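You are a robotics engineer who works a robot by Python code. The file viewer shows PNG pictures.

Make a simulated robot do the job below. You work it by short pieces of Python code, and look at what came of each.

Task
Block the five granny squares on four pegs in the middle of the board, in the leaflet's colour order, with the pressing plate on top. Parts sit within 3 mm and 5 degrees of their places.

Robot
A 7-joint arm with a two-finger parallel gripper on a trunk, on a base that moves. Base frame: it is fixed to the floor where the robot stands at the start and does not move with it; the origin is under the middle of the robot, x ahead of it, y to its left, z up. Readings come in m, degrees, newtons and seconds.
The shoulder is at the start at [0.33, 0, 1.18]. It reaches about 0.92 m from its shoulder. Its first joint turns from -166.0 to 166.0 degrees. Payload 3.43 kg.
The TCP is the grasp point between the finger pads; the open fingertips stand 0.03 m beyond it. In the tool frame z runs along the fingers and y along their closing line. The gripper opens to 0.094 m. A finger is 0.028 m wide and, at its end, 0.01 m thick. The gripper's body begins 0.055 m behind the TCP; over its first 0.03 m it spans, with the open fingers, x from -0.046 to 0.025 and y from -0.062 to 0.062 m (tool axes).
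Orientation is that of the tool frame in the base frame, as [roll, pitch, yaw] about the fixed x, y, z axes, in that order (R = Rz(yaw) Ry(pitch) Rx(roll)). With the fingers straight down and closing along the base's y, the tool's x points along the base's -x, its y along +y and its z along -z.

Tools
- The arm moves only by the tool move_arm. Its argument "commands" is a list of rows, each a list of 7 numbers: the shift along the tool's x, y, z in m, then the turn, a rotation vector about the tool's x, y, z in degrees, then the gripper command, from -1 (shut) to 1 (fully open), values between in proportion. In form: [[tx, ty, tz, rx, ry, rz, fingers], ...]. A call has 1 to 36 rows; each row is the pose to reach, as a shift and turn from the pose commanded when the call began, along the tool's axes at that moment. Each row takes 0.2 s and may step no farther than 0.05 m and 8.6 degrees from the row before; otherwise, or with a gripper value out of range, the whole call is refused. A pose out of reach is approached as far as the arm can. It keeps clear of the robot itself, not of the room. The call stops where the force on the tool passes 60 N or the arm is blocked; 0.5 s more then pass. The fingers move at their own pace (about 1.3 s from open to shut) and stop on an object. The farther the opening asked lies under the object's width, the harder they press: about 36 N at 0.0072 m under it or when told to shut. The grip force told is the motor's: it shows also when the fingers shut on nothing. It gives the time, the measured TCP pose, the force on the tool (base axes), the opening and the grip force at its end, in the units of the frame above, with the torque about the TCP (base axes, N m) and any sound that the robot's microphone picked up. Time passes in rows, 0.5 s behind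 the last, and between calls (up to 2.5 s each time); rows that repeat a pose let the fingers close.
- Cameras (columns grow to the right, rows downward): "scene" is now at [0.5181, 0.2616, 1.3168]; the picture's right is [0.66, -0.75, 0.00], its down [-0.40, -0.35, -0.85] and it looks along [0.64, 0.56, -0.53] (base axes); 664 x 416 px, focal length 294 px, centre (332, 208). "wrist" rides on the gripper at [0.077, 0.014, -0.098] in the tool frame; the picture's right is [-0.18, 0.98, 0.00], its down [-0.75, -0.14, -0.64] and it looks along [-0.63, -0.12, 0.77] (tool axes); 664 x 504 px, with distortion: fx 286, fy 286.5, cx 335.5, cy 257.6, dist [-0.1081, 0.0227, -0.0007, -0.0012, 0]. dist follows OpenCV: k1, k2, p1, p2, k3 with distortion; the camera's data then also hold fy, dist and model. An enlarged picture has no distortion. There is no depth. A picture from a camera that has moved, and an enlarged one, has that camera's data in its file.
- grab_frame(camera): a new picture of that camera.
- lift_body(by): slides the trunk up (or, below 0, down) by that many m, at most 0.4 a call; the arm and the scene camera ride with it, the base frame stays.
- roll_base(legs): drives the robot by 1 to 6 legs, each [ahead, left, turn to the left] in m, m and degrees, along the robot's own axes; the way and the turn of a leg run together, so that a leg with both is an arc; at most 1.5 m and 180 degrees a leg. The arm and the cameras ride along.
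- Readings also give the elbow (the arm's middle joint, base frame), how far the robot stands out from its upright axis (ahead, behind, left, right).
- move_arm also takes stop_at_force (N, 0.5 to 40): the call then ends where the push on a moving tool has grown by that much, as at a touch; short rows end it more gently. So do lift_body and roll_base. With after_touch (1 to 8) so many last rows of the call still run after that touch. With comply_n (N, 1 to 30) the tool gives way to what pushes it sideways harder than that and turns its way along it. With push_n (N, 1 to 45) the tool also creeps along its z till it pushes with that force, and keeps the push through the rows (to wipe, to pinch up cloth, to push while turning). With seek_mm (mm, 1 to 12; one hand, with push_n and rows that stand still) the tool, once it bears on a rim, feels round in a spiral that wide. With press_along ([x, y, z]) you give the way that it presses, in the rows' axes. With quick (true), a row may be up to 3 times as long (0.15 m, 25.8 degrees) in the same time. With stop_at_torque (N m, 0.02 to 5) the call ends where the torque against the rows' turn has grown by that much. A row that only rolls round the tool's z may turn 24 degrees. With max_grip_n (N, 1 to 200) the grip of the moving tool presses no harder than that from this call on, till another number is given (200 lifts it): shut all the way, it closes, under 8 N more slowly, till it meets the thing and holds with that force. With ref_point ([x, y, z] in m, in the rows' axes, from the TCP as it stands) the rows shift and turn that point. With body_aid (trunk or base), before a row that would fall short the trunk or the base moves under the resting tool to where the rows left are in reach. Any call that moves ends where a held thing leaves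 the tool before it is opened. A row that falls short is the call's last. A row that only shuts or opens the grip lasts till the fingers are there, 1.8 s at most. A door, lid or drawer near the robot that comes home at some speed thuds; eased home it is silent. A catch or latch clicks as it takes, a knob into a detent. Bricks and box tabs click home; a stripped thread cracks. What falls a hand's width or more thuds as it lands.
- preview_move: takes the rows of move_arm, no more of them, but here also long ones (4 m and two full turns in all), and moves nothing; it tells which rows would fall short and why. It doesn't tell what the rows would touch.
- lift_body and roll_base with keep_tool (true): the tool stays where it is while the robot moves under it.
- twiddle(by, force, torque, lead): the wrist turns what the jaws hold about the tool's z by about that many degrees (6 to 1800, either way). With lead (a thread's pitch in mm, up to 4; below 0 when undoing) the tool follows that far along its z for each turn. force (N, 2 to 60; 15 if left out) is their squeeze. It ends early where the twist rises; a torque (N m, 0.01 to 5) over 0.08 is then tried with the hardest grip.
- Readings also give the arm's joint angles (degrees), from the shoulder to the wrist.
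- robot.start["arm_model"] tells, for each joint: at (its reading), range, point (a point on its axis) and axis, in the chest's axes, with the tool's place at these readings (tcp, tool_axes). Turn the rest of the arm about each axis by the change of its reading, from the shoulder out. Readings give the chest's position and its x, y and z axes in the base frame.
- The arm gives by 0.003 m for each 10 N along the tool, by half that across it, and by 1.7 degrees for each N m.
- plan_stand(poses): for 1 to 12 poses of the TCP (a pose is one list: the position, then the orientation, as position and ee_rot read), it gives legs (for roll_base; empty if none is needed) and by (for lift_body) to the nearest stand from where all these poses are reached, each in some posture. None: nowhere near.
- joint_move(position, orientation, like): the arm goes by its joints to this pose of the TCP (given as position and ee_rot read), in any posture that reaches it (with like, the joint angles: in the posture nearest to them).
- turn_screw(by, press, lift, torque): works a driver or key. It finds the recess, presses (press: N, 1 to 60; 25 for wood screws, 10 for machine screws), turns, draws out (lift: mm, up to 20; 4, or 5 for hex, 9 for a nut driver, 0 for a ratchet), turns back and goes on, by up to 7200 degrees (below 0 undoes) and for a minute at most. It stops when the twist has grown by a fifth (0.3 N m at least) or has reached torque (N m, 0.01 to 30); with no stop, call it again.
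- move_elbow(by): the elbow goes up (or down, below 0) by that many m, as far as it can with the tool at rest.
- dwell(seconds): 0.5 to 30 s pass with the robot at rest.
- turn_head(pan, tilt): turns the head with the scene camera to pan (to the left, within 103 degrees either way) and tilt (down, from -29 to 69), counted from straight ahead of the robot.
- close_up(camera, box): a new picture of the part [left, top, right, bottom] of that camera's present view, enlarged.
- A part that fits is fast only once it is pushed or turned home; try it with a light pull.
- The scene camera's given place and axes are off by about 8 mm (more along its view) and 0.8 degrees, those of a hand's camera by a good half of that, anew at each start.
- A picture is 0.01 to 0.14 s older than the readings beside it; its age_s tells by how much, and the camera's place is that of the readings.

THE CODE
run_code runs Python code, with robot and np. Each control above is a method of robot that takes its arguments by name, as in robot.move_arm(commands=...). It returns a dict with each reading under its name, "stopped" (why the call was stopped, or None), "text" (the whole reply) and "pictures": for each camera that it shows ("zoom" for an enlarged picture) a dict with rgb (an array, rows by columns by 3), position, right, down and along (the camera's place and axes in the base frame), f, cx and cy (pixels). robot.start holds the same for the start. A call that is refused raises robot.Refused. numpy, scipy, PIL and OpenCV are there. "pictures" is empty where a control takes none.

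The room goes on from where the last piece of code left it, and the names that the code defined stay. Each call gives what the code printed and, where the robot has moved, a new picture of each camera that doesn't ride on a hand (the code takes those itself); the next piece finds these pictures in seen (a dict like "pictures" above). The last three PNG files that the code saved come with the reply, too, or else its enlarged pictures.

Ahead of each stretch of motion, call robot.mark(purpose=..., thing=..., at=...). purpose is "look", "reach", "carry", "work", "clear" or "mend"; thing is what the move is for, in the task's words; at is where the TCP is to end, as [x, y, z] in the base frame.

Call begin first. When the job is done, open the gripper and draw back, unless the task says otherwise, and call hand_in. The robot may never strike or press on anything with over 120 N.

Request:
begin()

```text
The code runs in /workdir/runs/start0.
t: 0.0
position: [0.3859, 0.273, 1.1275]
ee_rot: [-180.0, 0.0, 180.0]
ft_force: [-0.6, 0.0, 0.5]
torque: [0.0, -0.02, 0.02]
opening: 0.0939
finger_force: 0.0
joint angles: [-135.0, 88.2, 60.0, 128.4, -108.2, -114.3, 3.1]
elbow: [0.0904, 0.2873, 1.1865]
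trunk travel left (down, up): [-0.375, 0.235]
robot x, y, heading: [0.0008, 0.0023, 0.3]
stands out: [0.553, 0.45, 0.392, 0.29]
chest position: [0.3293, 0.0002, 1.1796]
chest axes: [[1.0, 0.0, -0.0001], [0.0, 1.0, -0.0001], [0.0001, 0.0001, 1.0]]
head pan, tilt: [41.1, 31.7]
at 0 s; pictures: scene
```

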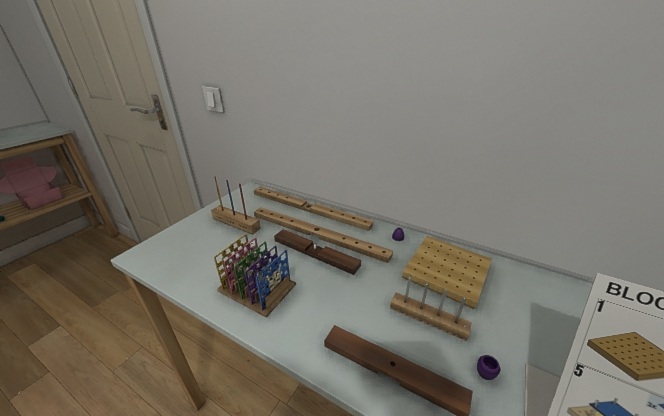

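```python
print(robot.start.keys())
for k,v in robot.start.items():
    if k not in('pictures',): print(k, v)
from PIL import Image
def save(p,name):
    Image.fromarray(np.asarray(p['rgb']).astype(np.uint8)).save(name)
r=robot.close_up(camera='scene', box=[200,220,320,320]); print(r['text'])
save(r['pictures']['zoom'],'a.png')
r=robot.close_up(camera='scene', box=[370,220,520,350]); 
save(r['pictures']['zoom'],'b.png')
r=robot.grab_frame(camera='wrist'); print(r['text'])
save(r['pictures']['wrist'],'c.png')
```

```text
dict_keys(['stopped', 'text', 't', 'position', 'ee_rot', 'ft_force', 'torque', 'opening', 'finger_force', 'joint angles', 'elbow', 'trunk travel left (down, up)', 'robot x, y, heading', 'stands out', 'chest position', 'chest axes', 'head pan, tilt', 'pictures', 'arm_model'])
stopped None
text t: 0.0
position: [0.3859, 0.273, 1.1275]
ee_rot: [-180.0, 0.0, 180.0]
ft_force: [-0.6, 0.0, 0.5]
torque: [0.0, -0.02, 0.02]
opening: 0.0939
finger_force: 0.0
joint angles: [-135.0, 88.2, 60.0, 128.4, -108.2, -114.3, 3.1]
elbow: [0.0904, 0.2873, 1.1865]
trunk travel left (down, up): [-0.375, 0.235]
robot x, y, heading: [0.0008, 0.0023, 0.3]
stands out: [0.553, 0.45, 0.392, 0.29]
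chest position: [0.3293, 0.0002, 1.1796]
chest axes: [[1.0, 0.0, -0.0001], [0.0, 1.0, -0.0001], [0.0001, 0.0001, 1.0]]
head pan, tilt: [41.1, 31.7]
t 0.0
position [0.3859, 0.273, 1.1275]
ee_rot [-180.0, 0.0, 180.0]
ft_force [-0.6, 0.0, 0.5]
torque [0.0, -0.02, 0.02]
opening 0.0939
finger_force 0.0
joint angles [-135.0, 88.2, 60.0, 128.4, -108.2, -114.3, 3.1]
elbow [0.0904, 0.2873, 1.1865]
trunk travel left (down, up) [-0.375, 0.235]
robot x, y, heading [0.0008, 0.0023, 0.3]
stands out [0.553, 0.45, 0.392, 0.29]
chest position [0.3293, 0.0002, 1.1796]
chest axes [[1.0, 0.0, -0.0001], [0.0, 1.0, -0.0001], [0.0001, 0.0001, 1.0]]
head pan, tilt [41.1, 31.7]
arm_model {'at': [-135.0, 88.17, 60.01, 128.38, -108.23, -114.3, 3.13], 'range': [[-164.0, 164.0], [-66.0, 124.0], [-147.0, 147.0], [2.0, 147.0], [-164.0, 164.0], [-115.0, 115.0], [-172.0, 172.0]], 'point': [[-0.0001, -0.0002, 0.1002], [-0.0001, -0.0002, 0.0002], [-0.0787, 0.0785, -0.0033], [-0.2397, 0.2855, 0.0071], [-0.1507, 0.326, 0.0612], [0.0565, 0.2727, 0.1533], [0.0565, 0.2727, 0.0833]], 'axis': [[0.0001, 0.0001, -1.0], [0.7071, 0.7071, 0.0001], [-0.7067, 0.7068, -0.0319], [0.3731, 0.334, -0.8656], [0.91, 0.05, 0.4116], [0.055, -0.9985, -0.0001], [0.0001, 0.0001, -1.0]], 'slides': [False, False, False, False, False, False, False], 'tcp': [0.0565, 0.2727, -0.0517], 'tool_axes': [[-1.0, -0.0003, -0.0001], [-0.0003, 1.0, 0.0001], [0.0001, 0.0001, -1.0]]}
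4.16 times; it has an f, cx and cy of its own
taken
at 0 s; pictures: a.png, b.png, c.png
```

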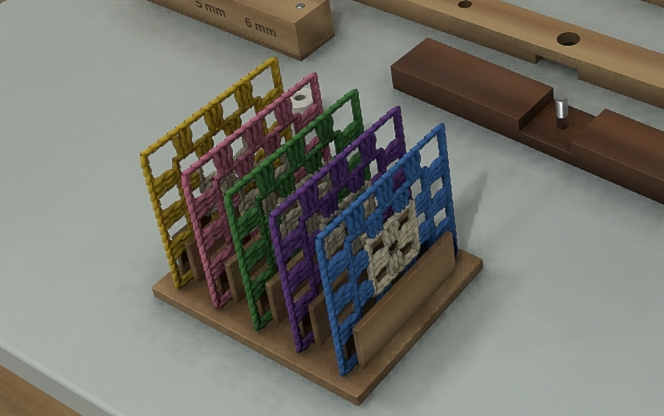

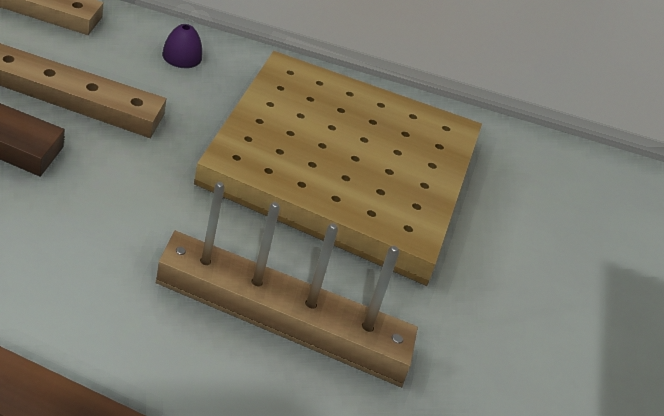

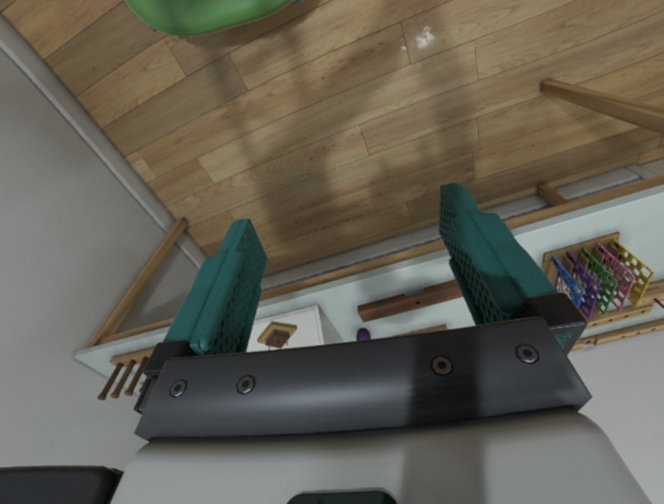

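```python
print({k:v for k,v in seen['scene'].items() if k!='rgb'} if 'seen' in globals() and seen else '')
S0=robot.start['pictures']['scene']
print({k:v for k,v in S0.items() if k!='rgb'})
robot.mark(purpose='look', thing='leaflet', at=[0.386,0.273,1.1275])
r=robot.turn_head(pan=0, tilt=33); print(r['text'])
```

```text
{'position': array([0.5181, 0.2616, 1.3168]), 'right': array([ 6.58e-01, -7.53e-01,  1.00e-04]), 'down': array([-0.3955, -0.3457, -0.8509]), 'along': array([ 0.6408,  0.5599, -0.5253]), 'f': 294.1, 'cx': 332.0, 'cy': 208.0, 'age_s': 0.027}
{'position': array([0.5181, 0.2616, 1.3168]), 'right': array([ 6.58e-01, -7.53e-01,  1.00e-04]), 'down': array([-0.3955, -0.3457, -0.8509]), 'along': array([ 0.6408,  0.5599, -0.5253]), 'f': 294.1, 'cx': 332.0, 'cy': 208.0, 'age_s': 0.027}
t: 1.5
position: [0.3859, 0.273, 1.1275]
ee_rot: [-180.0, 0.0, 180.0]
ft_force: [-0.1, 0.0, -0.6]
torque: [0.01, -0.03, 0.0]
opening: 0.0939
finger_force: 0.1
joint angles: [-135.0, 88.2, 60.0, 128.4, -108.2, -114.3, 3.1]
elbow: [0.0904, 0.2873, 1.1865]
trunk travel left (down, up): [-0.375, 0.235]
robot x, y, heading: [0.0008, 0.0023, 0.3]
stands out: [0.546, 0.45, 0.392, 0.29]
chest position: [0.3293, 0.0002, 1.1796]
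chest axes: [[1.0, 0.0, -0.0001], [0.0, 1.0, -0.0001], [0.0001, 0.0001, 1.0]]
head pan, tilt: [0.0, 33.0]
at 1 s; pictures: scene
```

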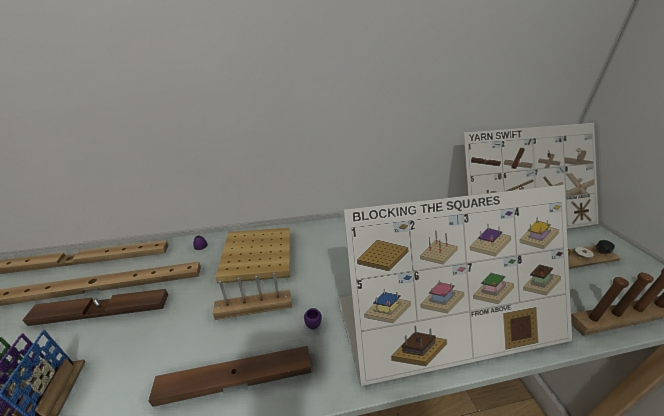

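```python
S1=seen['scene']
print({k:v for k,v in S1.items() if k!='rgb'})
for n,b in zip('abc',([345,205,465,285],[455,195,575,275],[350,265,470,345])):
    r=robot.close_up(camera='scene', box=b); save(r['pictures']['zoom'],n+'.png')
```

```text
{'position': array([0.5423, 0.1951, 1.3144]), 'right': array([-7.e-04, -1.e+00,  1.e-04]), 'down': array([-5.446e-01,  3.000e-04, -8.387e-01]), 'along': array([ 8.387e-01, -7.000e-04, -5.446e-01]), 'f': 294.1, 'cx': 332.0, 'cy': 208.0, 'age_s': 0.044}
at 1 s; pictures: a.png, b.png, c.png
```

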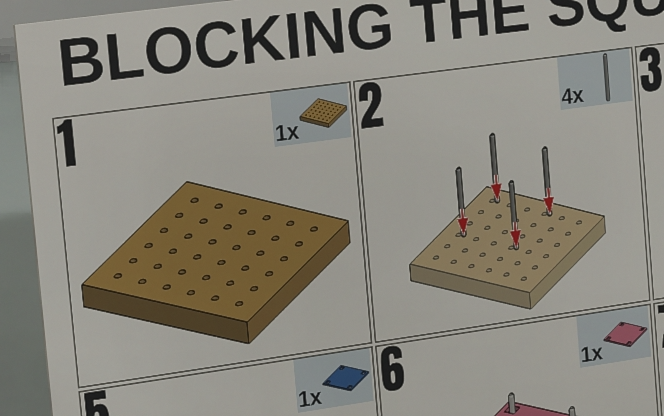

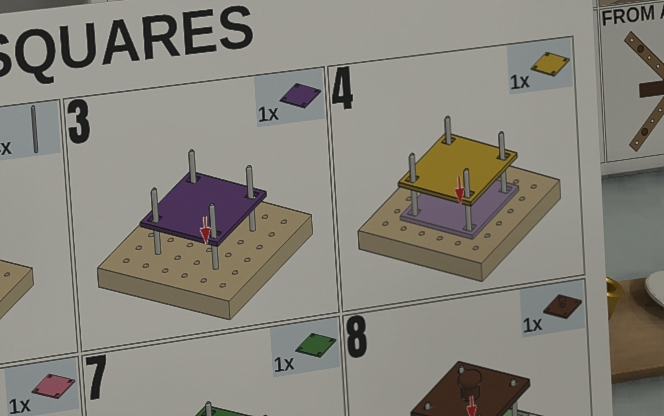

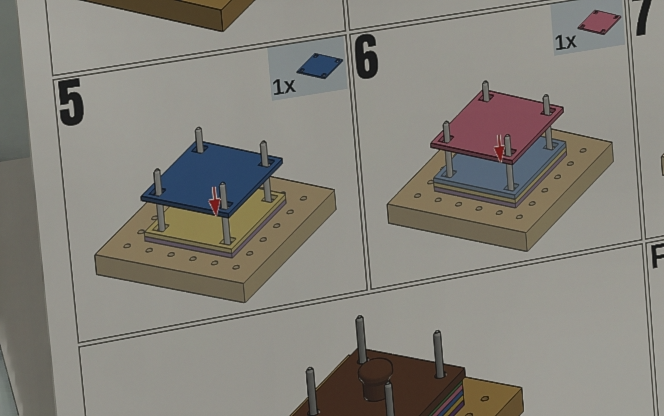

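```python
for n,b in zip('abc',([460,245,575,315],[370,315,480,380],[470,298,575,362])):
    r=robot.close_up(camera='scene', box=b); save(r['pictures']['zoom'],n+'.png')
```

```text
at 1 s; pictures: a.png, b.png, c.png
```

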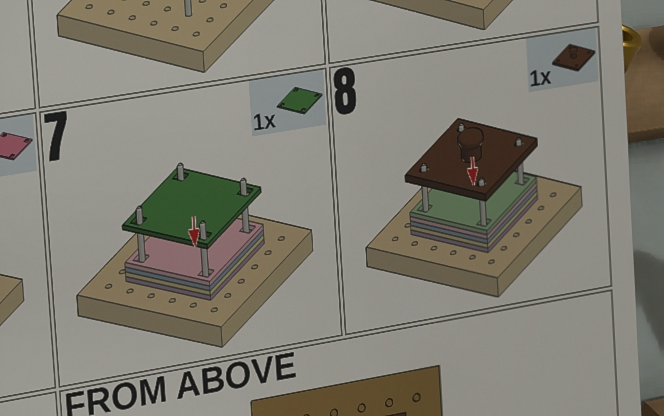

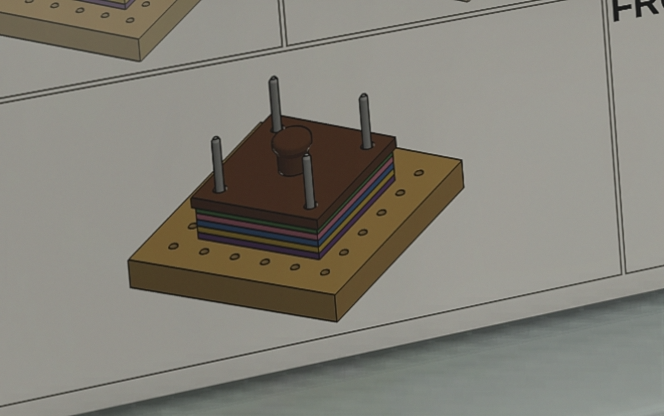

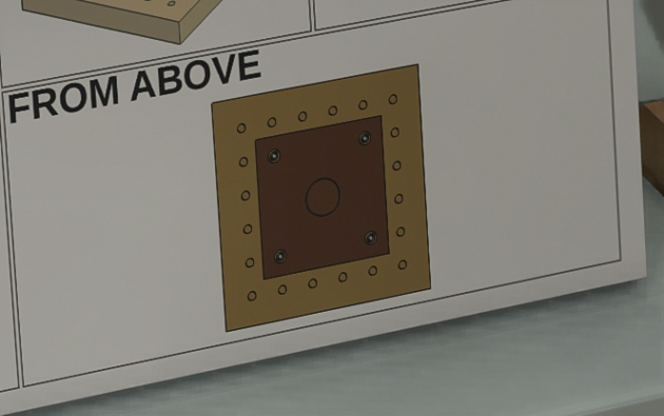

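```python
for n,b in zip('abc',([544,220,664,350],[190,215,350,340],[0,230,220,416])):
    r=robot.close_up(camera='scene', box=b); save(r['pictures']['zoom'],n+'.png')
```

```text
at 1 s; pictures: a.png, b.png, c.png
```

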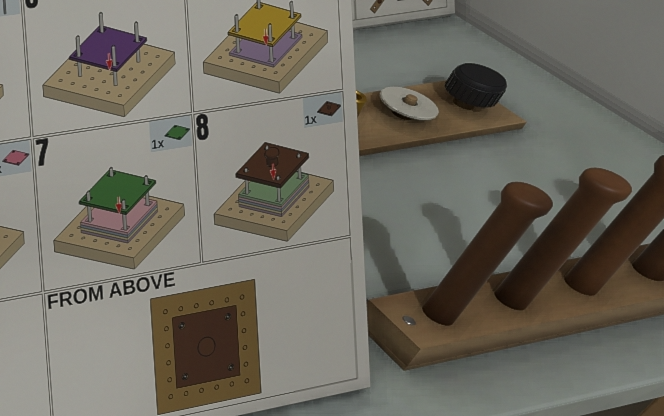

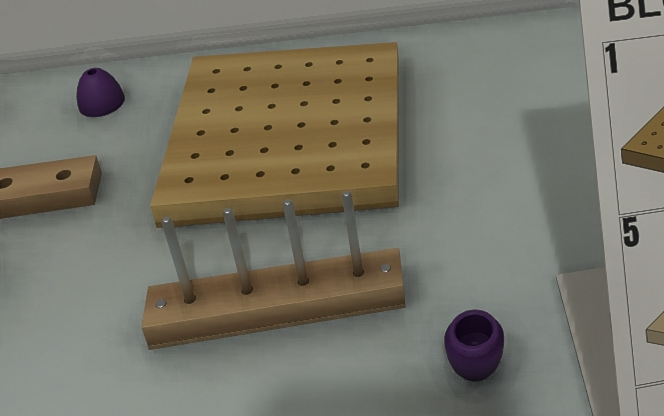

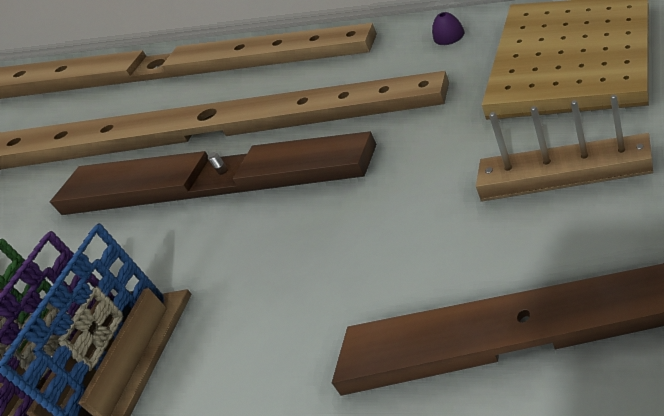

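```python
for n,b in zip('abc',([60,300,220,420],[230,260,470,400],[500,200,664,360])):
    r=robot.close_up(camera='wrist', box=b); save(r['pictures']['zoom'],n+'.png')
```

```text
at 1 s; pictures: a.png, b.png, c.png
```

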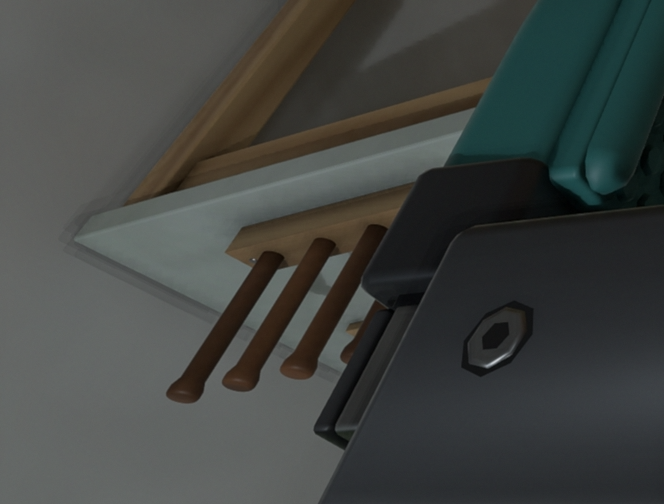

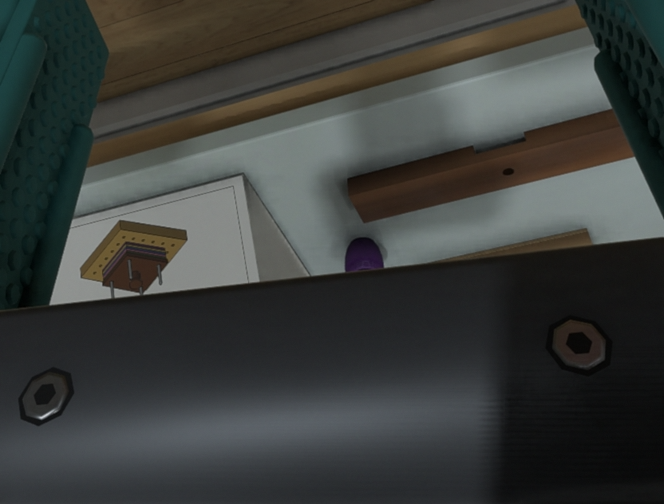

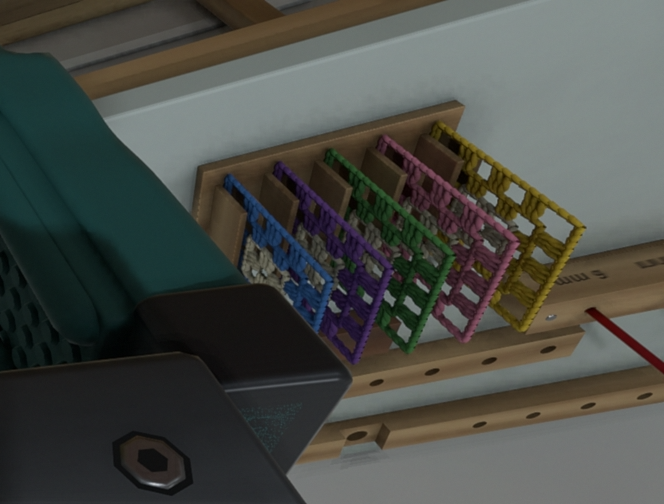

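```python
import cv2
from scipy.spatial.transform import Rotation as Rot
np.set_printoptions(precision=4, suppress=True, linewidth=150)
def ray(p,u,v):
    if 'dist' in p and p['dist'] is not None and np.any(np.array(p['dist'])!=0):
        K=np.array([[p['f'],0,p['cx']],[0,p.get('fy',p['f']),p['cy']],[0,0,1]])
        x,y=cv2.undistortPointsIter(np.array([[[u,v]]],float),K,np.array(p['dist'],float),None,None,(3,50,1e-9))[0,0]
    else:
        x,y=(u-p['cx'])/p['f'],(v-p['cy'])/p.get('fy',p['f'])
    d=np.array(p['along'])+x*np.array(p['right'])+y*np.array(p['down'])
    return np.array(p['position'],float),d/np.linalg.norm(d)
def onz(p,u,v,z):
    o,d=ray(p,u,v); return o+d*(z-o[2])/d[2]
def tri(obs):
    A=np.zeros((3,3));b=np.zeros(3);rs=[]
    for p,u,v in obs:
        o,d=ray(p,u,v);M=np.eye(3)-np.outer(d,d);A+=M;b+=M@o;rs.append((o,M))
    X=np.linalg.solve(A,b)
    return X,[round(float(np.linalg.norm(M@(X-o))),4) for o,M in rs]
def proj(p,X):
    X=np.atleast_2d(np.array(X,float))-np.array(p['position'])
    x=X@np.array(p['right']);y=X@np.array(p['down']);z=X@np.array(p['along'])
    x=x/z;y=y/z
    if 'dist' in p and p['dist'] is not None:
        k1,k2,p1,p2,k3=p['dist'];r2=x*x+y*y;g=1+k1*r2+k2*r2*r2+k3*r2**3
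        x,y=x*g+2*p1*x*y+p2*(r2+2*x*x),y*g+p1*(r2+2*y*y)+2*p2*x*y
    return np.stack([p['cx']+p['f']*x,p['cy']+p.get('fy',p['f'])*y],1)
W0=robot.grab_frame(camera='wrist')['pictures']['wrist']
print({k:v for k,v in W0.items() if k!='rgb'})
Zw=robot.close_up(camera='wrist', box=[500,200,664,360])['pictures']['zoom']
print({k:v for k,v in Zw.items() if k!='rgb'})
def s0(u,v): return (S0,200+60+(u-332)/4.16, 270+(v-208)/4.16)
# yellow top front corner; base front right corner; blue top front
print(tri([s0(141,153),(Zw,583,227)]))
print(tri([s0(317,238),(Zw,332,283)]))
print(tri([s0(359,397),(Zw,199,165)]))
print(tri([s0(153,288),(Zw,460,101)]))
```

```text
{'position': array([0.3089, 0.2873, 1.225 ]), 'right': array([ 0.1833,  0.9831, -0.0016]), 'down': array([ 0.754 , -0.1397,  0.6418]), 'along': array([ 0.6307, -0.1189, -0.7669]), 'f': 286.0, 'cx': 335.5, 'cy': 257.6, 'fy': 286.5, 'dist': array([-0.1081,  0.0227, -0.0007, -0.0012,  0.    ]), 'model': 'radial', 'age_s': 0.026}
{'position': array([0.3089, 0.2873, 1.225 ]), 'right': array([ 0.1833,  0.9831, -0.0016]), 'down': array([ 0.754 , -0.1397,  0.6418]), 'along': array([ 0.6307, -0.1189, -0.7669]), 'f': 789.5, 'cx': -412.1, 'cy': 179.7, 'age_s': 0.026}
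(array([0.7156, 0.7799, 0.8947]), [0.0059, 0.0059])
(array([0.7373, 0.657 , 0.8977]), [0.0054, 0.0054])
(array([0.7446, 0.6545, 0.7758]), [0.0032, 0.0032])
(array([0.7112, 0.8029, 0.7812]), [0.0049, 0.0049])
at 1 s; pictures: 020_zoom.png
```

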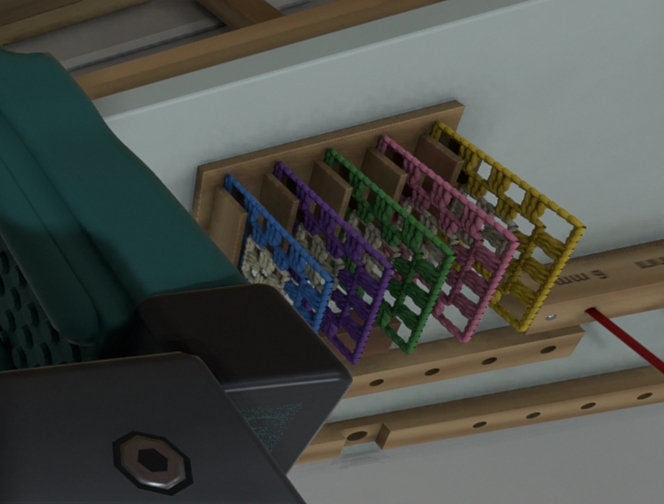

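```python
def plan(p,z,x0,x1,y0,y1,s):
    xs=np.arange(x1,x0,-s);ys=np.arange(y1,y0,-s)
    X,Y=np.meshgrid(xs,ys,indexing='ij')
    P=np.stack([X.ravel(),Y.ravel(),np.full(X.size,z)],1)
    uv=proj(p,P).reshape(len(xs),len(ys),2).astype(np.float32)
    return cv2.remap(np.asarray(p['rgb']).astype(np.uint8),uv[...,0],uv[...,1],cv2.INTER_LINEAR)
def grid(im,x0,x1,y0,y1,s,g=0.1):
    im=im.copy()
    for x in np.arange(np.ceil(x0/g)*g,x1,g):
        r=int((x1-x)/s);cv2.line(im,(0,r),(im.shape[1],r),(255,0,0),1);cv2.putText(im,'%.2f'%x,(0,r),0,0.4,(255,255,0))
    for y in np.arange(np.ceil(y0/g)*g,y1,g):
        c=int((y1-y)/s);cv2.line(im,(c,0),(c,im.shape[0]),(255,0,0),1);cv2.putText(im,'%.2f'%y,(c,12),0,0.4,(255,255,0))
    return im
ar=(0.5,1.6,-0.9,1.2,0.002)
Image.fromarray(grid(plan(S0,0.77,*ar),*ar)).save('a.png')
Image.fromarray(grid(plan(S1,0.77,*ar),*ar)).save('b.png')
```

```text
at 1 s; pictures: a.png, b.png
```

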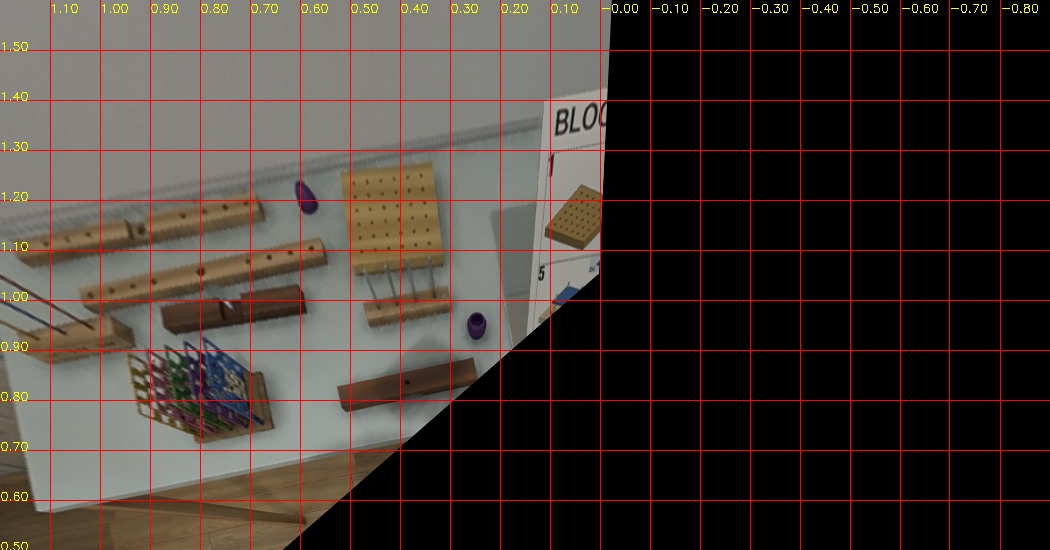

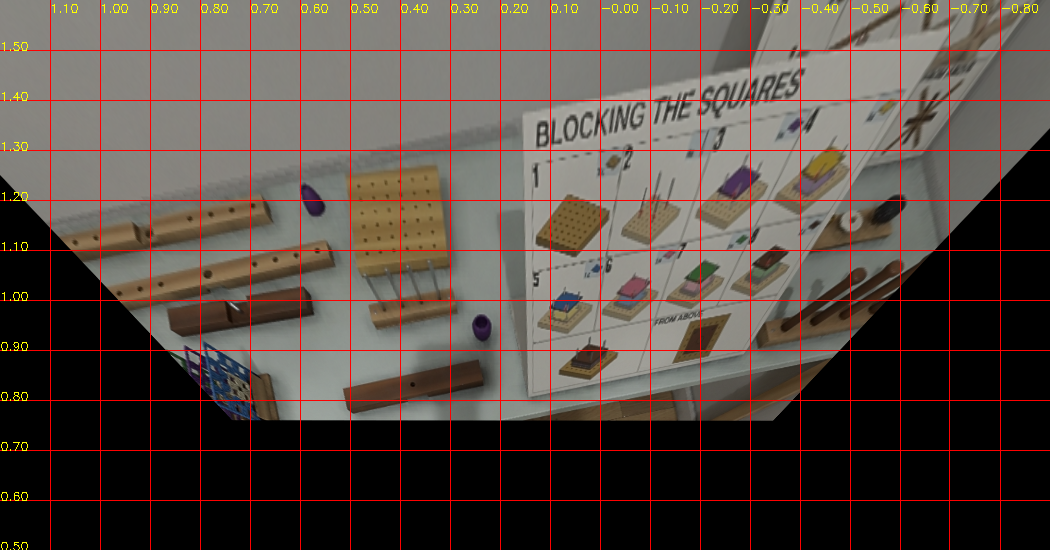

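```python
for uv in [(130,5),(180,35),(290,5),(545,88),(183,222),(425,38)]:
    print(uv,onz(W0,*uv,0.0),onz(W0,*uv,0.3))
print(onz(S0,198,405,0))
r=robot.close_up(camera='wrist', box=[80,0,340,130]); save(r['pictures']['zoom'],'a.png')
def Rm(rpy): return Rot.from_euler('xyz',rpy,degrees=True).as_matrix()
def eul(R): return Rot.from_matrix(R).as_euler('xyz',degrees=True)
def Rz(a): return Rot.from_euler('z',a,degrees=True).as_matrix()
def frame(z,y):
    z=np.array(z,float);z/=np.linalg.norm(z);y=np.array(y,float);y-=z*(y@z);y/=np.linalg.norm(y)
    return np.stack([np.cross(y,z),y,z],1)
def dirv(a): return np.array([np.cos(np.radians(a)),np.sin(np.radians(a)),0])
def pose(p,R): return [float(v) for v in list(p)+list(eul(R))]
Dn=np.array([0,0,-1.])
for sg in (1,-1):
  for sg2 in (1,-1):
    P=[pose([0.97,0.33,0.87],frame(Dn,sg*dirv(100))),pose([1.21,0.38,0.87],frame(Dn,sg*dirv(100))),pose([1.21,0.47,0.93],frame(Dn,sg*dirv(100))),
       pose([0.79,0.67,0.89],frame(Dn,sg*dirv(103))),pose([0.77,0.80,0.89],frame(Dn,sg*dirv(103))),
       pose([1.11,0.41,0.86],frame(dirv(5),[0,0,sg2])),pose([1.11,0.41,0.92],frame(dirv(5),[0,0,sg2]))]
    print(sg,sg2,robot.plan_stand(poses=P)['text'])
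```

```text
(130, 5) [ 0.0768 -0.3889  0.    ] [ 0.1337 -0.2233  0.3   ]
(180, 35) [ 0.1972 -0.2584  0.    ] [ 0.2246 -0.1248  0.3   ]
(290, 5) [0.1998 0.1508 0.    ] [0.2265 0.1842 0.3   ]
(545, 88) [0.6067 1.0783 0.    ] [0.5338 0.8846 0.3   ]
(183, 222) [ 0.935  -0.6391  0.    ] [ 0.7816 -0.4122  0.3   ]
(425, 38) [0.3758 0.5977 0.    ] [0.3594 0.5217 0.3   ]
[0.6096 1.0688 0.    ]
1 1 legs: [[0.375, 0.225, 0.0]]
by: 0.0
1 -1 legs: [[0.375, 0.225, 0.0]]
by: 0.0
-1 1 legs: [[0.375, 0.225, 0.0]]
by: 0.0
-1 -1 legs: [[0.375, 0.225, 0.0]]
by: 0.0
at 1 s; pictures: scene, a.png
```

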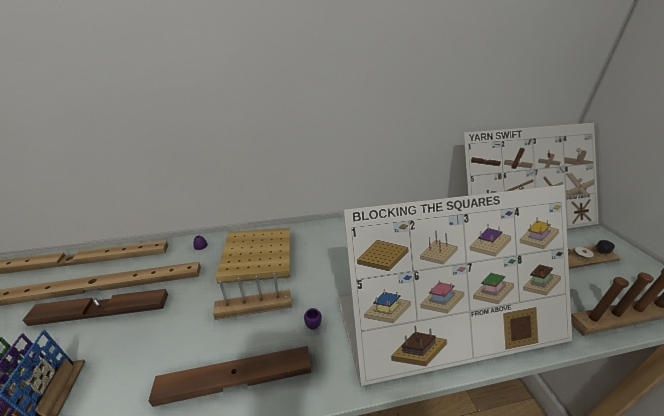

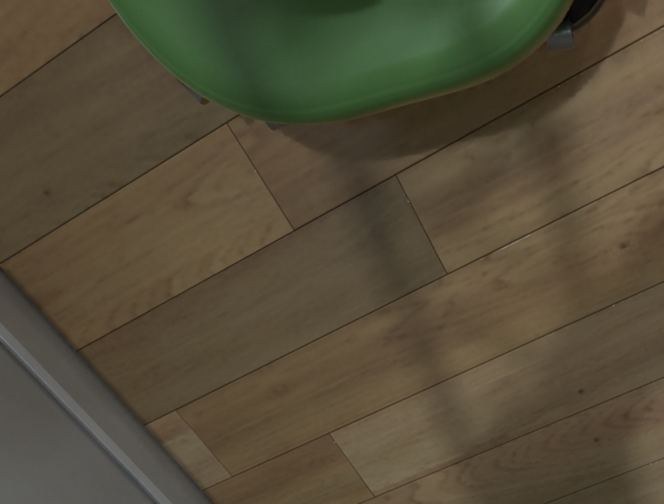

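```python
AM=robot.start['arm_model']
q0=np.array(AM['at']);RNG=np.array(AM['range']);PT=np.array(AM['point']);AX=np.array(AM['axis']);AX/=np.linalg.norm(AX,axis=1)[:,None]
TA=np.array(AM['tool_axes']).T
def fk(q,full=False):
    R=np.eye(3);t=np.zeros(3);pts=[];axs=[]
    for i in range(7):
        pts.append(R@PT[i]+t);axs.append(R@AX[i])
        Ri=Rot.from_rotvec(AX[i]*np.radians(q[i]-q0[i])).as_matrix()
        t=t+R@(PT[i]-Ri@PT[i]);R=R@Ri
    p=R@np.array(AM['tcp'])+t
    return (p,R@TA,np.array(pts),np.array(axs)) if full else (p,R@TA)
print(fk(np.zeros(7),True))
from scipy.optimize import least_squares
def ik(p,R,qi,w=1e-4,qref=None):
    qref=qi if qref is None else qref
    def f(q):
        pp,RR=fk(q)
        return np.r_[(pp-p)*10,Rot.from_matrix(RR@R.T).as_rotvec()*2,w*(q-qref)]
    s=least_squares(f,np.clip(qi,RNG[:,0]+1e-3,RNG[:,1]-1e-3),bounds=(RNG[:,0],RNG[:,1]))
    return s.x,np.linalg.norm(f(s.x)[:6])
def track(ch,hd,poses,q,n=6):
    Rb=Rz(hd);out=[]
    p0,R0=fk(q)
    for nm,p,R in poses:
        p1=Rb.T@(np.array(p)-ch);R1=Rb.T@R
        rv=Rot.from_matrix(R0.T@R1).as_rotvec();worst=0
        for k in range(1,n+1):
            q,e=ik(p0+(p1-p0)*k/n,R0@Rot.from_rotvec(rv*k/n).as_matrix(),q);worst=max(worst,e)
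        p0,R0=p1,R1
        print(nm,np.round(q),'err %.3f'%worst,'elbow',Rb@fk(q,True)[2][3]+ch)
    return q
for ch,hd in (([0.62,0.32,1.18],0),([0.62,0.32,1.25],10)):
  for sg2 in (1,-1):
    print(ch,hd,sg2)
    track(np.array(ch),hd,[('peg',[0.97,0.33,0.87],frame(Dn,dirv(96))),('hole',[1.21,0.38,0.92],frame(Dn,dirv(96))),
    ('rack',[0.79,0.67,0.89],frame(Dn,dirv(103))),('rackup',[0.79,0.67,1.02],frame(Dn,dirv(103))),('place',[1.11,0.41,0.88],frame(dirv(6),[0,0,sg2]))],q0.copy())
```

```text
(array([ 0.0001, -0.0647, -0.9049]), array([[-1.    , -0.    ,  0.0002],
       [-0.    ,  1.    ,  0.0002],
       [-0.0002,  0.0002, -1.    ]]), array([[-0.0001, -0.0002,  0.1002],
       [-0.0001, -0.0002,  0.0002],
       [-0.    , -0.0002, -0.1111],
       [ 0.0375, -0.0003, -0.3708],
       [ 0.0001, -0.0002, -0.4761],
       [ 0.0001, -0.0647, -0.6999],
       [ 0.0001, -0.0647, -0.7699]]), array([[ 0.0001,  0.0001, -1.    ],
       [ 0.    , -1.    , -0.0001],
       [ 0.0001,  0.0001, -1.    ],
       [ 0.0001, -1.    , -0.0001],
       [ 0.0001,  0.0001, -1.    ],
       [ 0.0001, -1.    , -0.0002],
       [ 0.0002,  0.0002, -1.    ]]))
[0.62, 0.32, 1.18] 0 1
peg [-64.  72.  95. 119. -72. -94. -62.] err 0.000 elbow [0.8094 0.6186 1.0624]
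hole [-42.  80.  84.  66. -79. -92. -29.] err 0.000 elbow [0.9186 0.5356 1.1229]
rack [-122.   80.   96.  113.  -78.  -89.   -5.] err 0.000 elbow [0.4607 0.6497 1.1102]
rackup [-121.   90.   83.  114.  -93.  -97.   -6.] err 0.000 elbow [0.4626 0.6579 1.1842]
place [-77.  69. 124. 128.  42. -68. -11.] err 0.000 elbow [0.7279 0.6417 1.0259]
[0.62, 0.32, 1.18] 0 -1
peg [-64.  72.  95. 119. -72. -94. -62.] err 0.000 elbow [0.8094 0.6186 1.0624]
hole [-42.  80.  84.  66. -79. -92. -29.] err 0.000 elbow [0.9186 0.5356 1.1229]
rack [-122.   80.   96.  113.  -78.  -89.   -5.] err 0.000 elbow [0.4607 0.6497 1.1102]
rackup [-121.   90.   83.  114.  -93.  -97.   -6.] err 0.000 elbow [0.4626 0.6579 1.1842]
place [-146.   14.  132.  114.  -30.  -15.  -72.] err 0.000 elbow [0.5788 0.3814 0.8147]
[0.62, 0.32, 1.25] 10 1
peg [-57.  62.  99. 115. -61. -94. -56.] err 0.000 elbow [0.7827 0.603  1.0703]
hole [-31.  72.  82.  63. -71. -89. -27.] err 0.000 elbow [0.913  0.5241 1.1433]
rack [-112.   74.  102.  109.  -71.  -84.   -3.] err 0.000 elbow [0.464  0.6406 1.1413]
rackup [-111.   84.   90.  114.  -85.  -93.   -6.] err 0.000 elbow [0.4604 0.6548 1.2125]
place [-70.  59. 127. 118.  53. -61. -14.] err 0.000 elbow [0.7036 0.6154 1.0388]
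[0.62, 0.32, 1.25] 10 -1
peg [-57.  62.  99. 115. -61. -94. -56.] err 0.000 elbow [0.7827 0.603  1.0703]
hole [-31.  72.  82.  63. -71. -89. -27.] err 0.000 elbow [0.913  0.5241 1.1433]
rack [-112.   74.  102.  109.  -71.  -84.   -3.] err 0.000 elbow [0.464  0.6406 1.1413]
rackup [-111.   84.   90.  114.  -85.  -93.   -6.] err 0.000 elbow [0.4604 0.6548 1.2125]
place [-124.   18.  130.   99.  -55.    4.  -49.] err 0.000 elbow [0.5754 0.4083 0.8907]
at 1 s; pictures: none, as the robot has not moved
```

```python
robot.mark(purpose='reach', thing='pegs', at=[0.63,0.60,1.1275])
r=robot.roll_base(legs=[[0.30,0.25,10]]); print(r['text'])
robot.mark(purpose='look', thing='board and pressing plate', at=list(r['position']))
r=robot.turn_head(pan=-25, tilt=57); print(r['text'])
```

```text
t: 4.0
position: [0.6113, 0.6108, 1.1264]
ee_rot: [-179.9, 0.0, -170.0]
ft_force: [-0.4, -0.7, -0.7]
torque: [-0.04, 0.01, 0.01]
opening: 0.0939
finger_force: 0.1
joint angles: [-135.0, 88.2, 60.0, 128.3, -108.2, -114.3, 3.1]
elbow: [0.3183, 0.5692, 1.1872]
trunk travel left (down, up): [-0.375, 0.235]
robot x, y, heading: [0.2724, 0.2731, 10.0]
stands out: [0.546, 0.45, 0.392, 0.346]
chest position: [0.6026, 0.3339, 1.1799]
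chest axes: [[0.9847, 0.1741, -0.0004], [-0.1741, 0.9847, -0.0007], [0.0003, 0.0007, 1.0]]
head pan, tilt: [0.0, 33.0]
t: 5.3
position: [0.61, 0.6107, 1.1289]
ee_rot: [180.0, 0.1, -170.0]
ft_force: [-0.5, 0.0, 0.0]
torque: [0.0, 0.02, 0.01]
opening: 0.0939
finger_force: 0.0
joint angles: [-135.0, 88.2, 60.0, 128.4, -108.2, -114.3, 3.1]
elbow: [0.3153, 0.5703, 1.1878]
trunk travel left (down, up): [-0.375, 0.235]
robot x, y, heading: [0.272, 0.2728, 10.0]
stands out: [0.551, 0.45, 0.392, 0.346]
chest position: [0.6012, 0.3319, 1.179]
chest axes: [[0.9847, 0.174, -0.0001], [-0.174, 0.9847, -0.0001], [0.0, 0.0001, 1.0]]
head pan, tilt: [-24.9, 57.1]
at 5 s; pictures: scene
```

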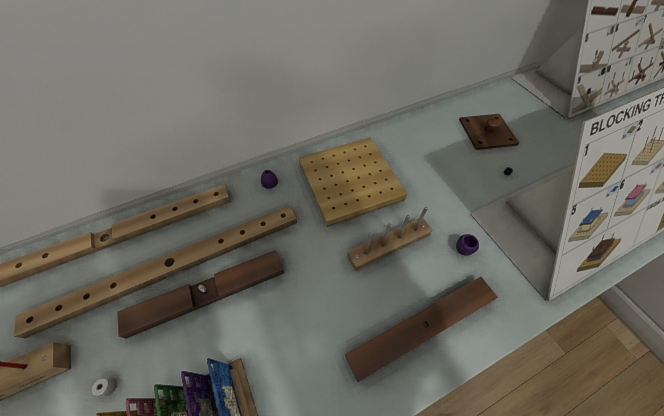

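```python
S2=seen['scene'];print({k:v for k,v in S2.items() if k!='rgb'})
def zoom(cam,box,name=None):
    p=robot.close_up(camera=cam, box=[float(b) for b in box])['pictures']['zoom']
    if name: save(p,name)
    return p
Zb=zoom('scene',[280,132,430,226],'a.png')
Zp=zoom('scene',[335,200,447,272],'b.png')
Zl=zoom('scene',[435,100,547,170],'c.png')
```

```text
{'position': array([0.7528, 0.5235, 1.2765]), 'right': array([-0.2572, -0.9664,  0.0001]), 'down': array([-0.8112,  0.2159, -0.5434]), 'along': array([ 0.5251, -0.1399, -0.8395]), 'f': 294.1, 'cx': 332.0, 'cy': 208.0, 'age_s': 0.041}
at 5 s; pictures: a.png, b.png, c.png
```

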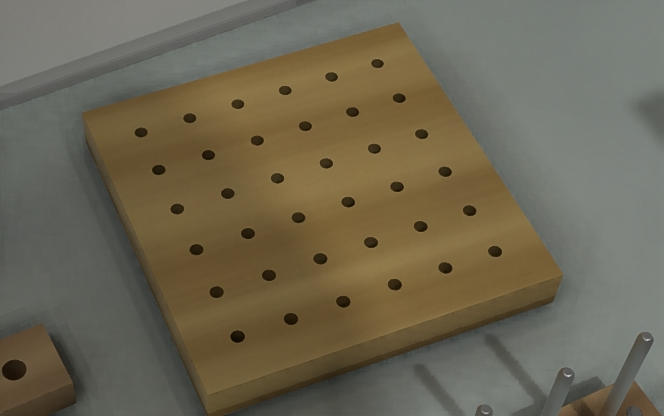

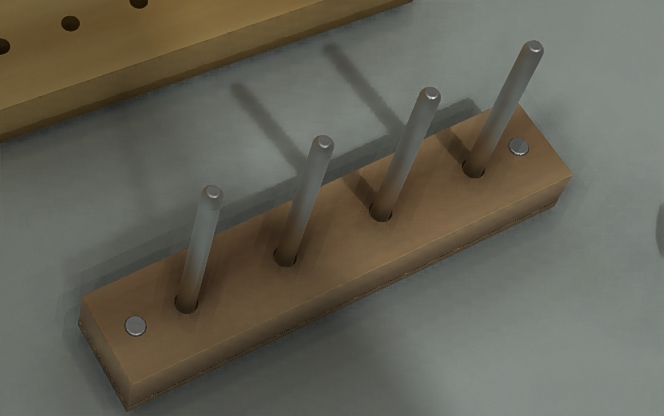

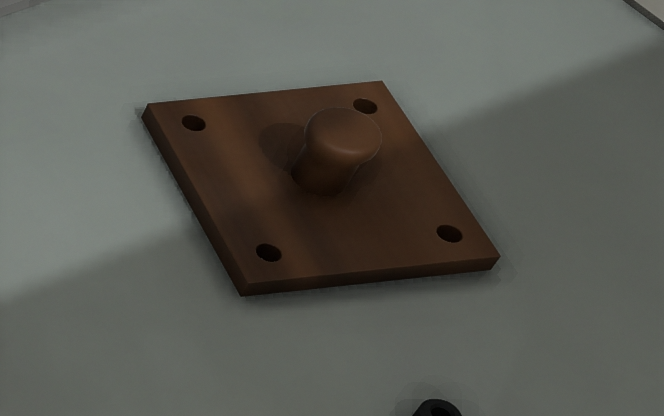

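```python
def darkcen(p,u,v,r=9):
    im=np.asarray(p['rgb']).astype(float).sum(2)
    for it in range(3):
        u0,v0=int(round(u)),int(round(v))
        a=im[max(v0-r,0):v0+r+1,max(u0-r,0):u0+r+1]
        bg=np.percentile(a,75);lo=np.percentile(a,4)
        w=np.clip((bg-0.25*(bg-lo)-a)/(0.45*(bg-lo)),0,1)
        yy,xx=np.mgrid[max(v0-r,0):max(v0-r,0)+a.shape[0],max(u0-r,0):max(u0-r,0)+a.shape[1]]
        u,v=(w*xx).sum()/w.sum(),(w*yy).sum()/w.sum()
    return u,v
G=np.array([[i,j] for i in range(6) for j in range(6)],float) # i: away from robot, j: to the left
def gridpts(p,c,r=9):
    H=cv2.getPerspectiveTransform(np.float32([[0,0],[0,5],[5,5],[5,0]]),np.float32(c))
    uv=cv2.perspectiveTransform(G[None].astype(np.float32),H)[0]
    return np.array([darkcen(p,*x,r=r) for x in uv])
uvb=gridpts(Zb,[(495,251),(237,336),(141,132),(377,63)])
def fitgrid(p,uv,z):
    P=np.array([onz(p,*x,z) for x in uv])[:,:2]
    A=np.c_[G-2.5,np.ones(36)];M=np.linalg.lstsq(A,P,rcond=None)[0]
    return M,np.abs(A@M-P).max()
for z in (0.78,0.79,0.80):
    M,e=fitgrid(Zb,uvb,z);print(z,M[2],np.linalg.norm(M[:2],axis=1),np.degrees(np.arctan2(M[:2,1],M[:2,0])),e)
def zz(S,box,u,v):
    k=min(664/(box[2]-box[0]),416/(box[3]-box[1]))
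    return (S,(box[0]+box[2])/2+(u-332)/k,(box[1]+box[3])/2+(v-208)/k)
b0=[370,220,520,350];b1=[190,215,350,340]
print('board holes')
for a,b,c in (((408,229),(365,166),uvb[0]),((236,157),(189,180),uvb[5]),((290,72),(216,71),uvb[35]),((446,128),(369,60),uvb[30])):
    print(tri([zz(S0,b0,*a),zz(S1,b1,*b),(Zb,*c)]))
print('peg tops')
for a,b,c in (((219,186),(166,221),(212,192)),((275,206),(227,211),(323,142)),((333,227),(288,202),(430,94)),((394,250),(347,194),(533,46))):
    print(tri([zz(S0,b0,*a),zz(S1,b1,*b),(Zp,*c)]))
print('peg feet')
for a,b,c in (((206,260),(189,298),(187,303)),((258,281),(247,289),(285,257)),((312,302),(303,280),(381,212)),((369,326),(358,271),(473,169))):
    print(tri([zz(S0,b0,*a),zz(S1,b1,*b),(Zp,*c)]))
print('holder corners top/bottom', tri([zz(S0,b0,157,262),zz(S1,b1,142,322),(Zp,126,385)]),tri([zz(S0,b0,157,284),zz(S1,b1,149,348),(Zp,128,410)]))
print('board corner top/bottom', tri([zz(S0,b0,432,262),zz(S1,b1,398,185),(Zb,563,274)]),tri([zz(S0,b0,428,284),zz(S1,b1,398,206),(Zb,553,301)]))
```

```text
0.78 [1.1358 0.3799] [0.0264 0.0263] [ 6.575  96.5332] 7.36430052143966e-05
0.79 [1.128  0.3828] [0.0259 0.0258] [ 6.575  96.5332] 7.215976241059519e-05
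0.8 [1.1203 0.3857] [0.0254 0.0253] [ 6.575  96.5332] 7.067651960673826e-05
board holes
(array([1.052 , 0.3255, 0.8232]), [0.0079, 0.0076, 0.0022])
(array([1.0363, 0.4457, 0.8255]), [0.0082, 0.0078, 0.0018])
(array([1.1556, 0.4595, 0.8267]), [0.0081, 0.0077, 0.0023])
(array([1.1712, 0.3397, 0.8252]), [0.008, 0.0077, 0.0028])
peg tops
(array([0.9378, 0.4164, 0.8906]), [0.0077, 0.0073, 0.0012])
(array([0.945 , 0.3831, 0.8906]), [0.0075, 0.0072, 0.0017])
(array([0.9522, 0.3497, 0.89  ]), [0.0078, 0.0077, 0.0021])
(array([0.9596, 0.3163, 0.8891]), [0.0079, 0.0077, 0.002])
peg feet
(array([0.9377, 0.4161, 0.8236]), [0.0075, 0.0073, 0.0016])
(array([0.9453, 0.3829, 0.8223]), [0.0076, 0.0075, 0.002])
(array([0.9522, 0.3497, 0.8224]), [0.0078, 0.0077, 0.0023])
(array([0.9594, 0.3163, 0.8214]), [0.0075, 0.0076, 0.0026])
holder corners top/bottom (array([0.9195, 0.4402, 0.8211]), [0.0079, 0.0081, 0.0018]) (array([0.9185, 0.4386, 0.8009]), [0.0071, 0.0067, 0.0012])
board corner top/bottom (array([1.0332, 0.3016, 0.8234]), [0.0098, 0.0095, 0.0024]) (array([1.0332, 0.3014, 0.8031]), [0.0079, 0.0077, 0.0026])
at 5 s; pictures: none, as the robot has not moved
```

```python
from scipy.spatial.transform import Slerp
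ST={'r':r,'g':1.0}
def cur():
    r=ST['r'];return np.array(r['position'],float),Rm(r['ee_rot'])
def gw(w): return float(np.clip(w/0.094*2-1,-1,1))
def mkpath(way,vmax=0.04,wmax=7.0,blend=0.03,start=None,acc=0.012,hold=0):
    # way: list of (p,R,g); rounded corners, eased speed
    p0,R0=start if start is not None else cur()
    W=[(p0,R0,ST['g'])]
    for w in way:
        W.append((np.array(w[0],float),W[-1][1] if w[1] is None else w[1],W[-1][2] if w[2] is None else w[2]))
    P=[];Q=[];Gs=[];ds=0.001
    for a,b in zip(W[:-1],W[1:]):
        rv=Rot.from_matrix(a[1].T@b[1]).as_rotvec()
        L=max(np.linalg.norm(b[0]-a[0]),np.degrees(np.linalg.norm(rv))/wmax*vmax,ds)
        for t in np.linspace(0,1,int(np.ceil(L/ds)),endpoint=False):
            P.append(a[0]+(b[0]-a[0])*t);Q.append(Rot.from_matrix(a[1]@Rot.from_rotvec(rv*t).as_matrix()).as_quat());Gs.append(a[2]+(b[2]-a[2])*t)
    P.append(W[-1][0]);Q.append(Rot.from_matrix(W[-1][1]).as_quat());Gs.append(W[-1][2])
    P=np.array(P);Q=np.array(Q);N=len(P)
    for i in range(1,N):
        if Q[i]@Q[i-1]<0:Q[i]*=-1
    k=int(blend/ds);Ps=P.copy();Qs=Q.copy()
    for i in range(N):
        h=min(k,i,N-1-i);Ps[i]=P[i-h:i+h+1].mean(0);Qs[i]=Q[i-h:i+h+1].mean(0)
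    L=(N-1)*ds
    n=1
    while True:
        v=np.minimum(vmax,acc*np.minimum(np.arange(1,n+1),np.arange(n,0,-1)))
        if v.sum()>=L:break
        n+=1
    s=np.cumsum(v)/v.sum()*(N-1);out=[]
    for x in s:
        i=min(int(x),N-2);t=x-i
        out.append((Ps[i]*(1-t)+Ps[i+1]*t,Rot.from_quat(Qs[i]*(1-t)+Qs[i+1]*t).as_matrix(),Gs[i]*(1-t)+Gs[i+1]*t))
    return out+[out[-1]]*hold
def torows(path,start=None):
    p0,R0=start if start is not None else cur()
    return [[float(x) for x in np.r_[R0.T@(p-p0),np.degrees(Rot.from_matrix(R0.T@R).as_rotvec()),np.clip(g,-1,1)]] for p,R,g in path]
def brief(r):
    print('t',r['t'],'pos',np.array(r['position']),'rot',r['ee_rot'],'F',r['ft_force'],'T',r['torque'],'open',r['opening'],'ff',r['finger_force'],'stop',r['stopped'])
    print('   q',r['joint angles'],'elbow',r['elbow'],'chest',r['chest position'])
    for l in r['text'].split('\n'):
        if not any(l.startswith(k) for k in ('t:','position','ee_rot','ft_force','torque:','opening','finger_force','joint angles','elbow','trunk travel','robot x','stands out','chest','head pan')): print('   >',l)
def run(rows,**kw):
    r=robot.move_arm(commands=rows,**kw);ST['r']=r;ST['g']=rows[-1][6];brief(r);return r
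def go(way,vmax=0.04,wmax=7.0,blend=0.03,acc=0.012,hold=0,**kw):
    return run(torows(mkpath(way,vmax,wmax,blend,acc=acc,hold=hold)),**kw)
def pv(way,**kw):
    rows=torows(mkpath(way,**kw));print(len(rows),robot.preview_move(commands=rows)['text'])
def wrist(name=None):
    p=robot.grab_frame(camera='wrist')['pictures']['wrist'];p['tcp']=cur()
    if name: save(p,name)
    return p
RD=frame(Dn,dirv(100))
way=[([0.90,0.44,1.06],RD,gw(0.03)),([0.945,0.415,0.99],RD,gw(0.026))]
pv(way,blend=0.06)
robot.mark(purpose='reach', thing='first peg', at=[0.945,0.415,0.99])
go(way,blend=0.06)
W1=wrist('a.png')
```

```text
14 would fall short: row 1, 2, 3, 4, 5, 6, 7, 8, 9, 10, 11, 12, 13, 14 (row 1: the arm would meet the robot's body; short by 0.01 m and 0.0 degrees; another posture of the arm reaches the last pose; with body_aid the robot looks for a place from which the rows are in reach)
t 5.7 pos [0.6111 0.6096 1.1275] rot [180.0, 0.1, -170.0] F [0.4, 0.2, 0.1] T [0.02, 0.05, -0.01] open 0.0939 ff 0.1 stop None
   q [-134.8, 88.2, 60.1, 128.4, -108.2, -114.2, 2.9] elbow [0.3197, 0.571, 1.1867] chest [0.6013, 0.3319, 1.179]
   > out of reach, approached as far as the arm can: row 1 (row 1: the arm would meet the robot's body; short by 0.01 m and 0.0 degrees)
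   > joints allow a turn about the tool's z of: [0.0, 0.0]
at 6 s; pictures: scene, a.png
```

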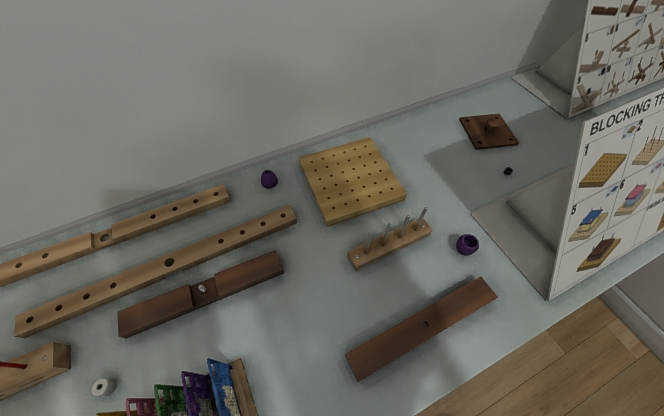

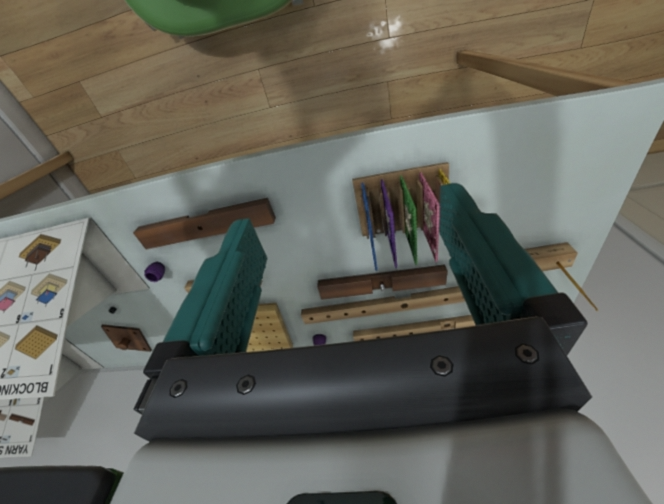

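```python
ST['g']=1.0
def wz(box,name=None):
    p=zoom('wrist',box,name);p['tcp']=cur();return p
Zr1=wz([335,150,475,280],'a.png')
Zl1=wz([80,295,180,371],'b.png')
Zs1=zoom('scene',[90,340,270,416],'c.png')
for way in ([([0.61,0.61,1.0],RD,gw(0.06)),([0.945,0.415,0.99],RD,gw(0.026))],
            [([0.61,0.61,0.96],RD,gw(0.06)),([0.945,0.415,0.96],RD,gw(0.026))],
            [([0.70,0.74,1.08],RD,gw(0.06)),([0.93,0.66,1.02],RD,gw(0.06)),([0.945,0.415,0.99],RD,gw(0.026))],
            [([0.64,0.66,1.05],RD,gw(0.06)),([0.85,0.62,0.99],RD,gw(0.06)),([0.945,0.415,0.99],RD,gw(0.026))]):
    pv(way,blend=0.06)
```

```text
16 would fall short: row 5, 6, 7, 8, 9, 10, 11, 12, 13, 14, 15, 16 (row 5: the arm would meet the robot's body; short by 0.006 m and 0.0 degrees; another posture of the arm reaches the last pose; with body_aid the robot looks for a place from which the rows are in reach)
17 would fall short: row 1, 2, 3, 7, 8, 9, 10, 11, 12, 13, 14, 15, 16, 17 (row 1: the arm would meet the robot's body; short by 0.004 m and 0.0 degrees; another posture of the arm reaches the last pose; with body_aid the robot looks for a place from which the rows are in reach)
19 every row is in reach
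17 every row is in reach
at 6 s; pictures: scene, a.png, b.png, c.png
```

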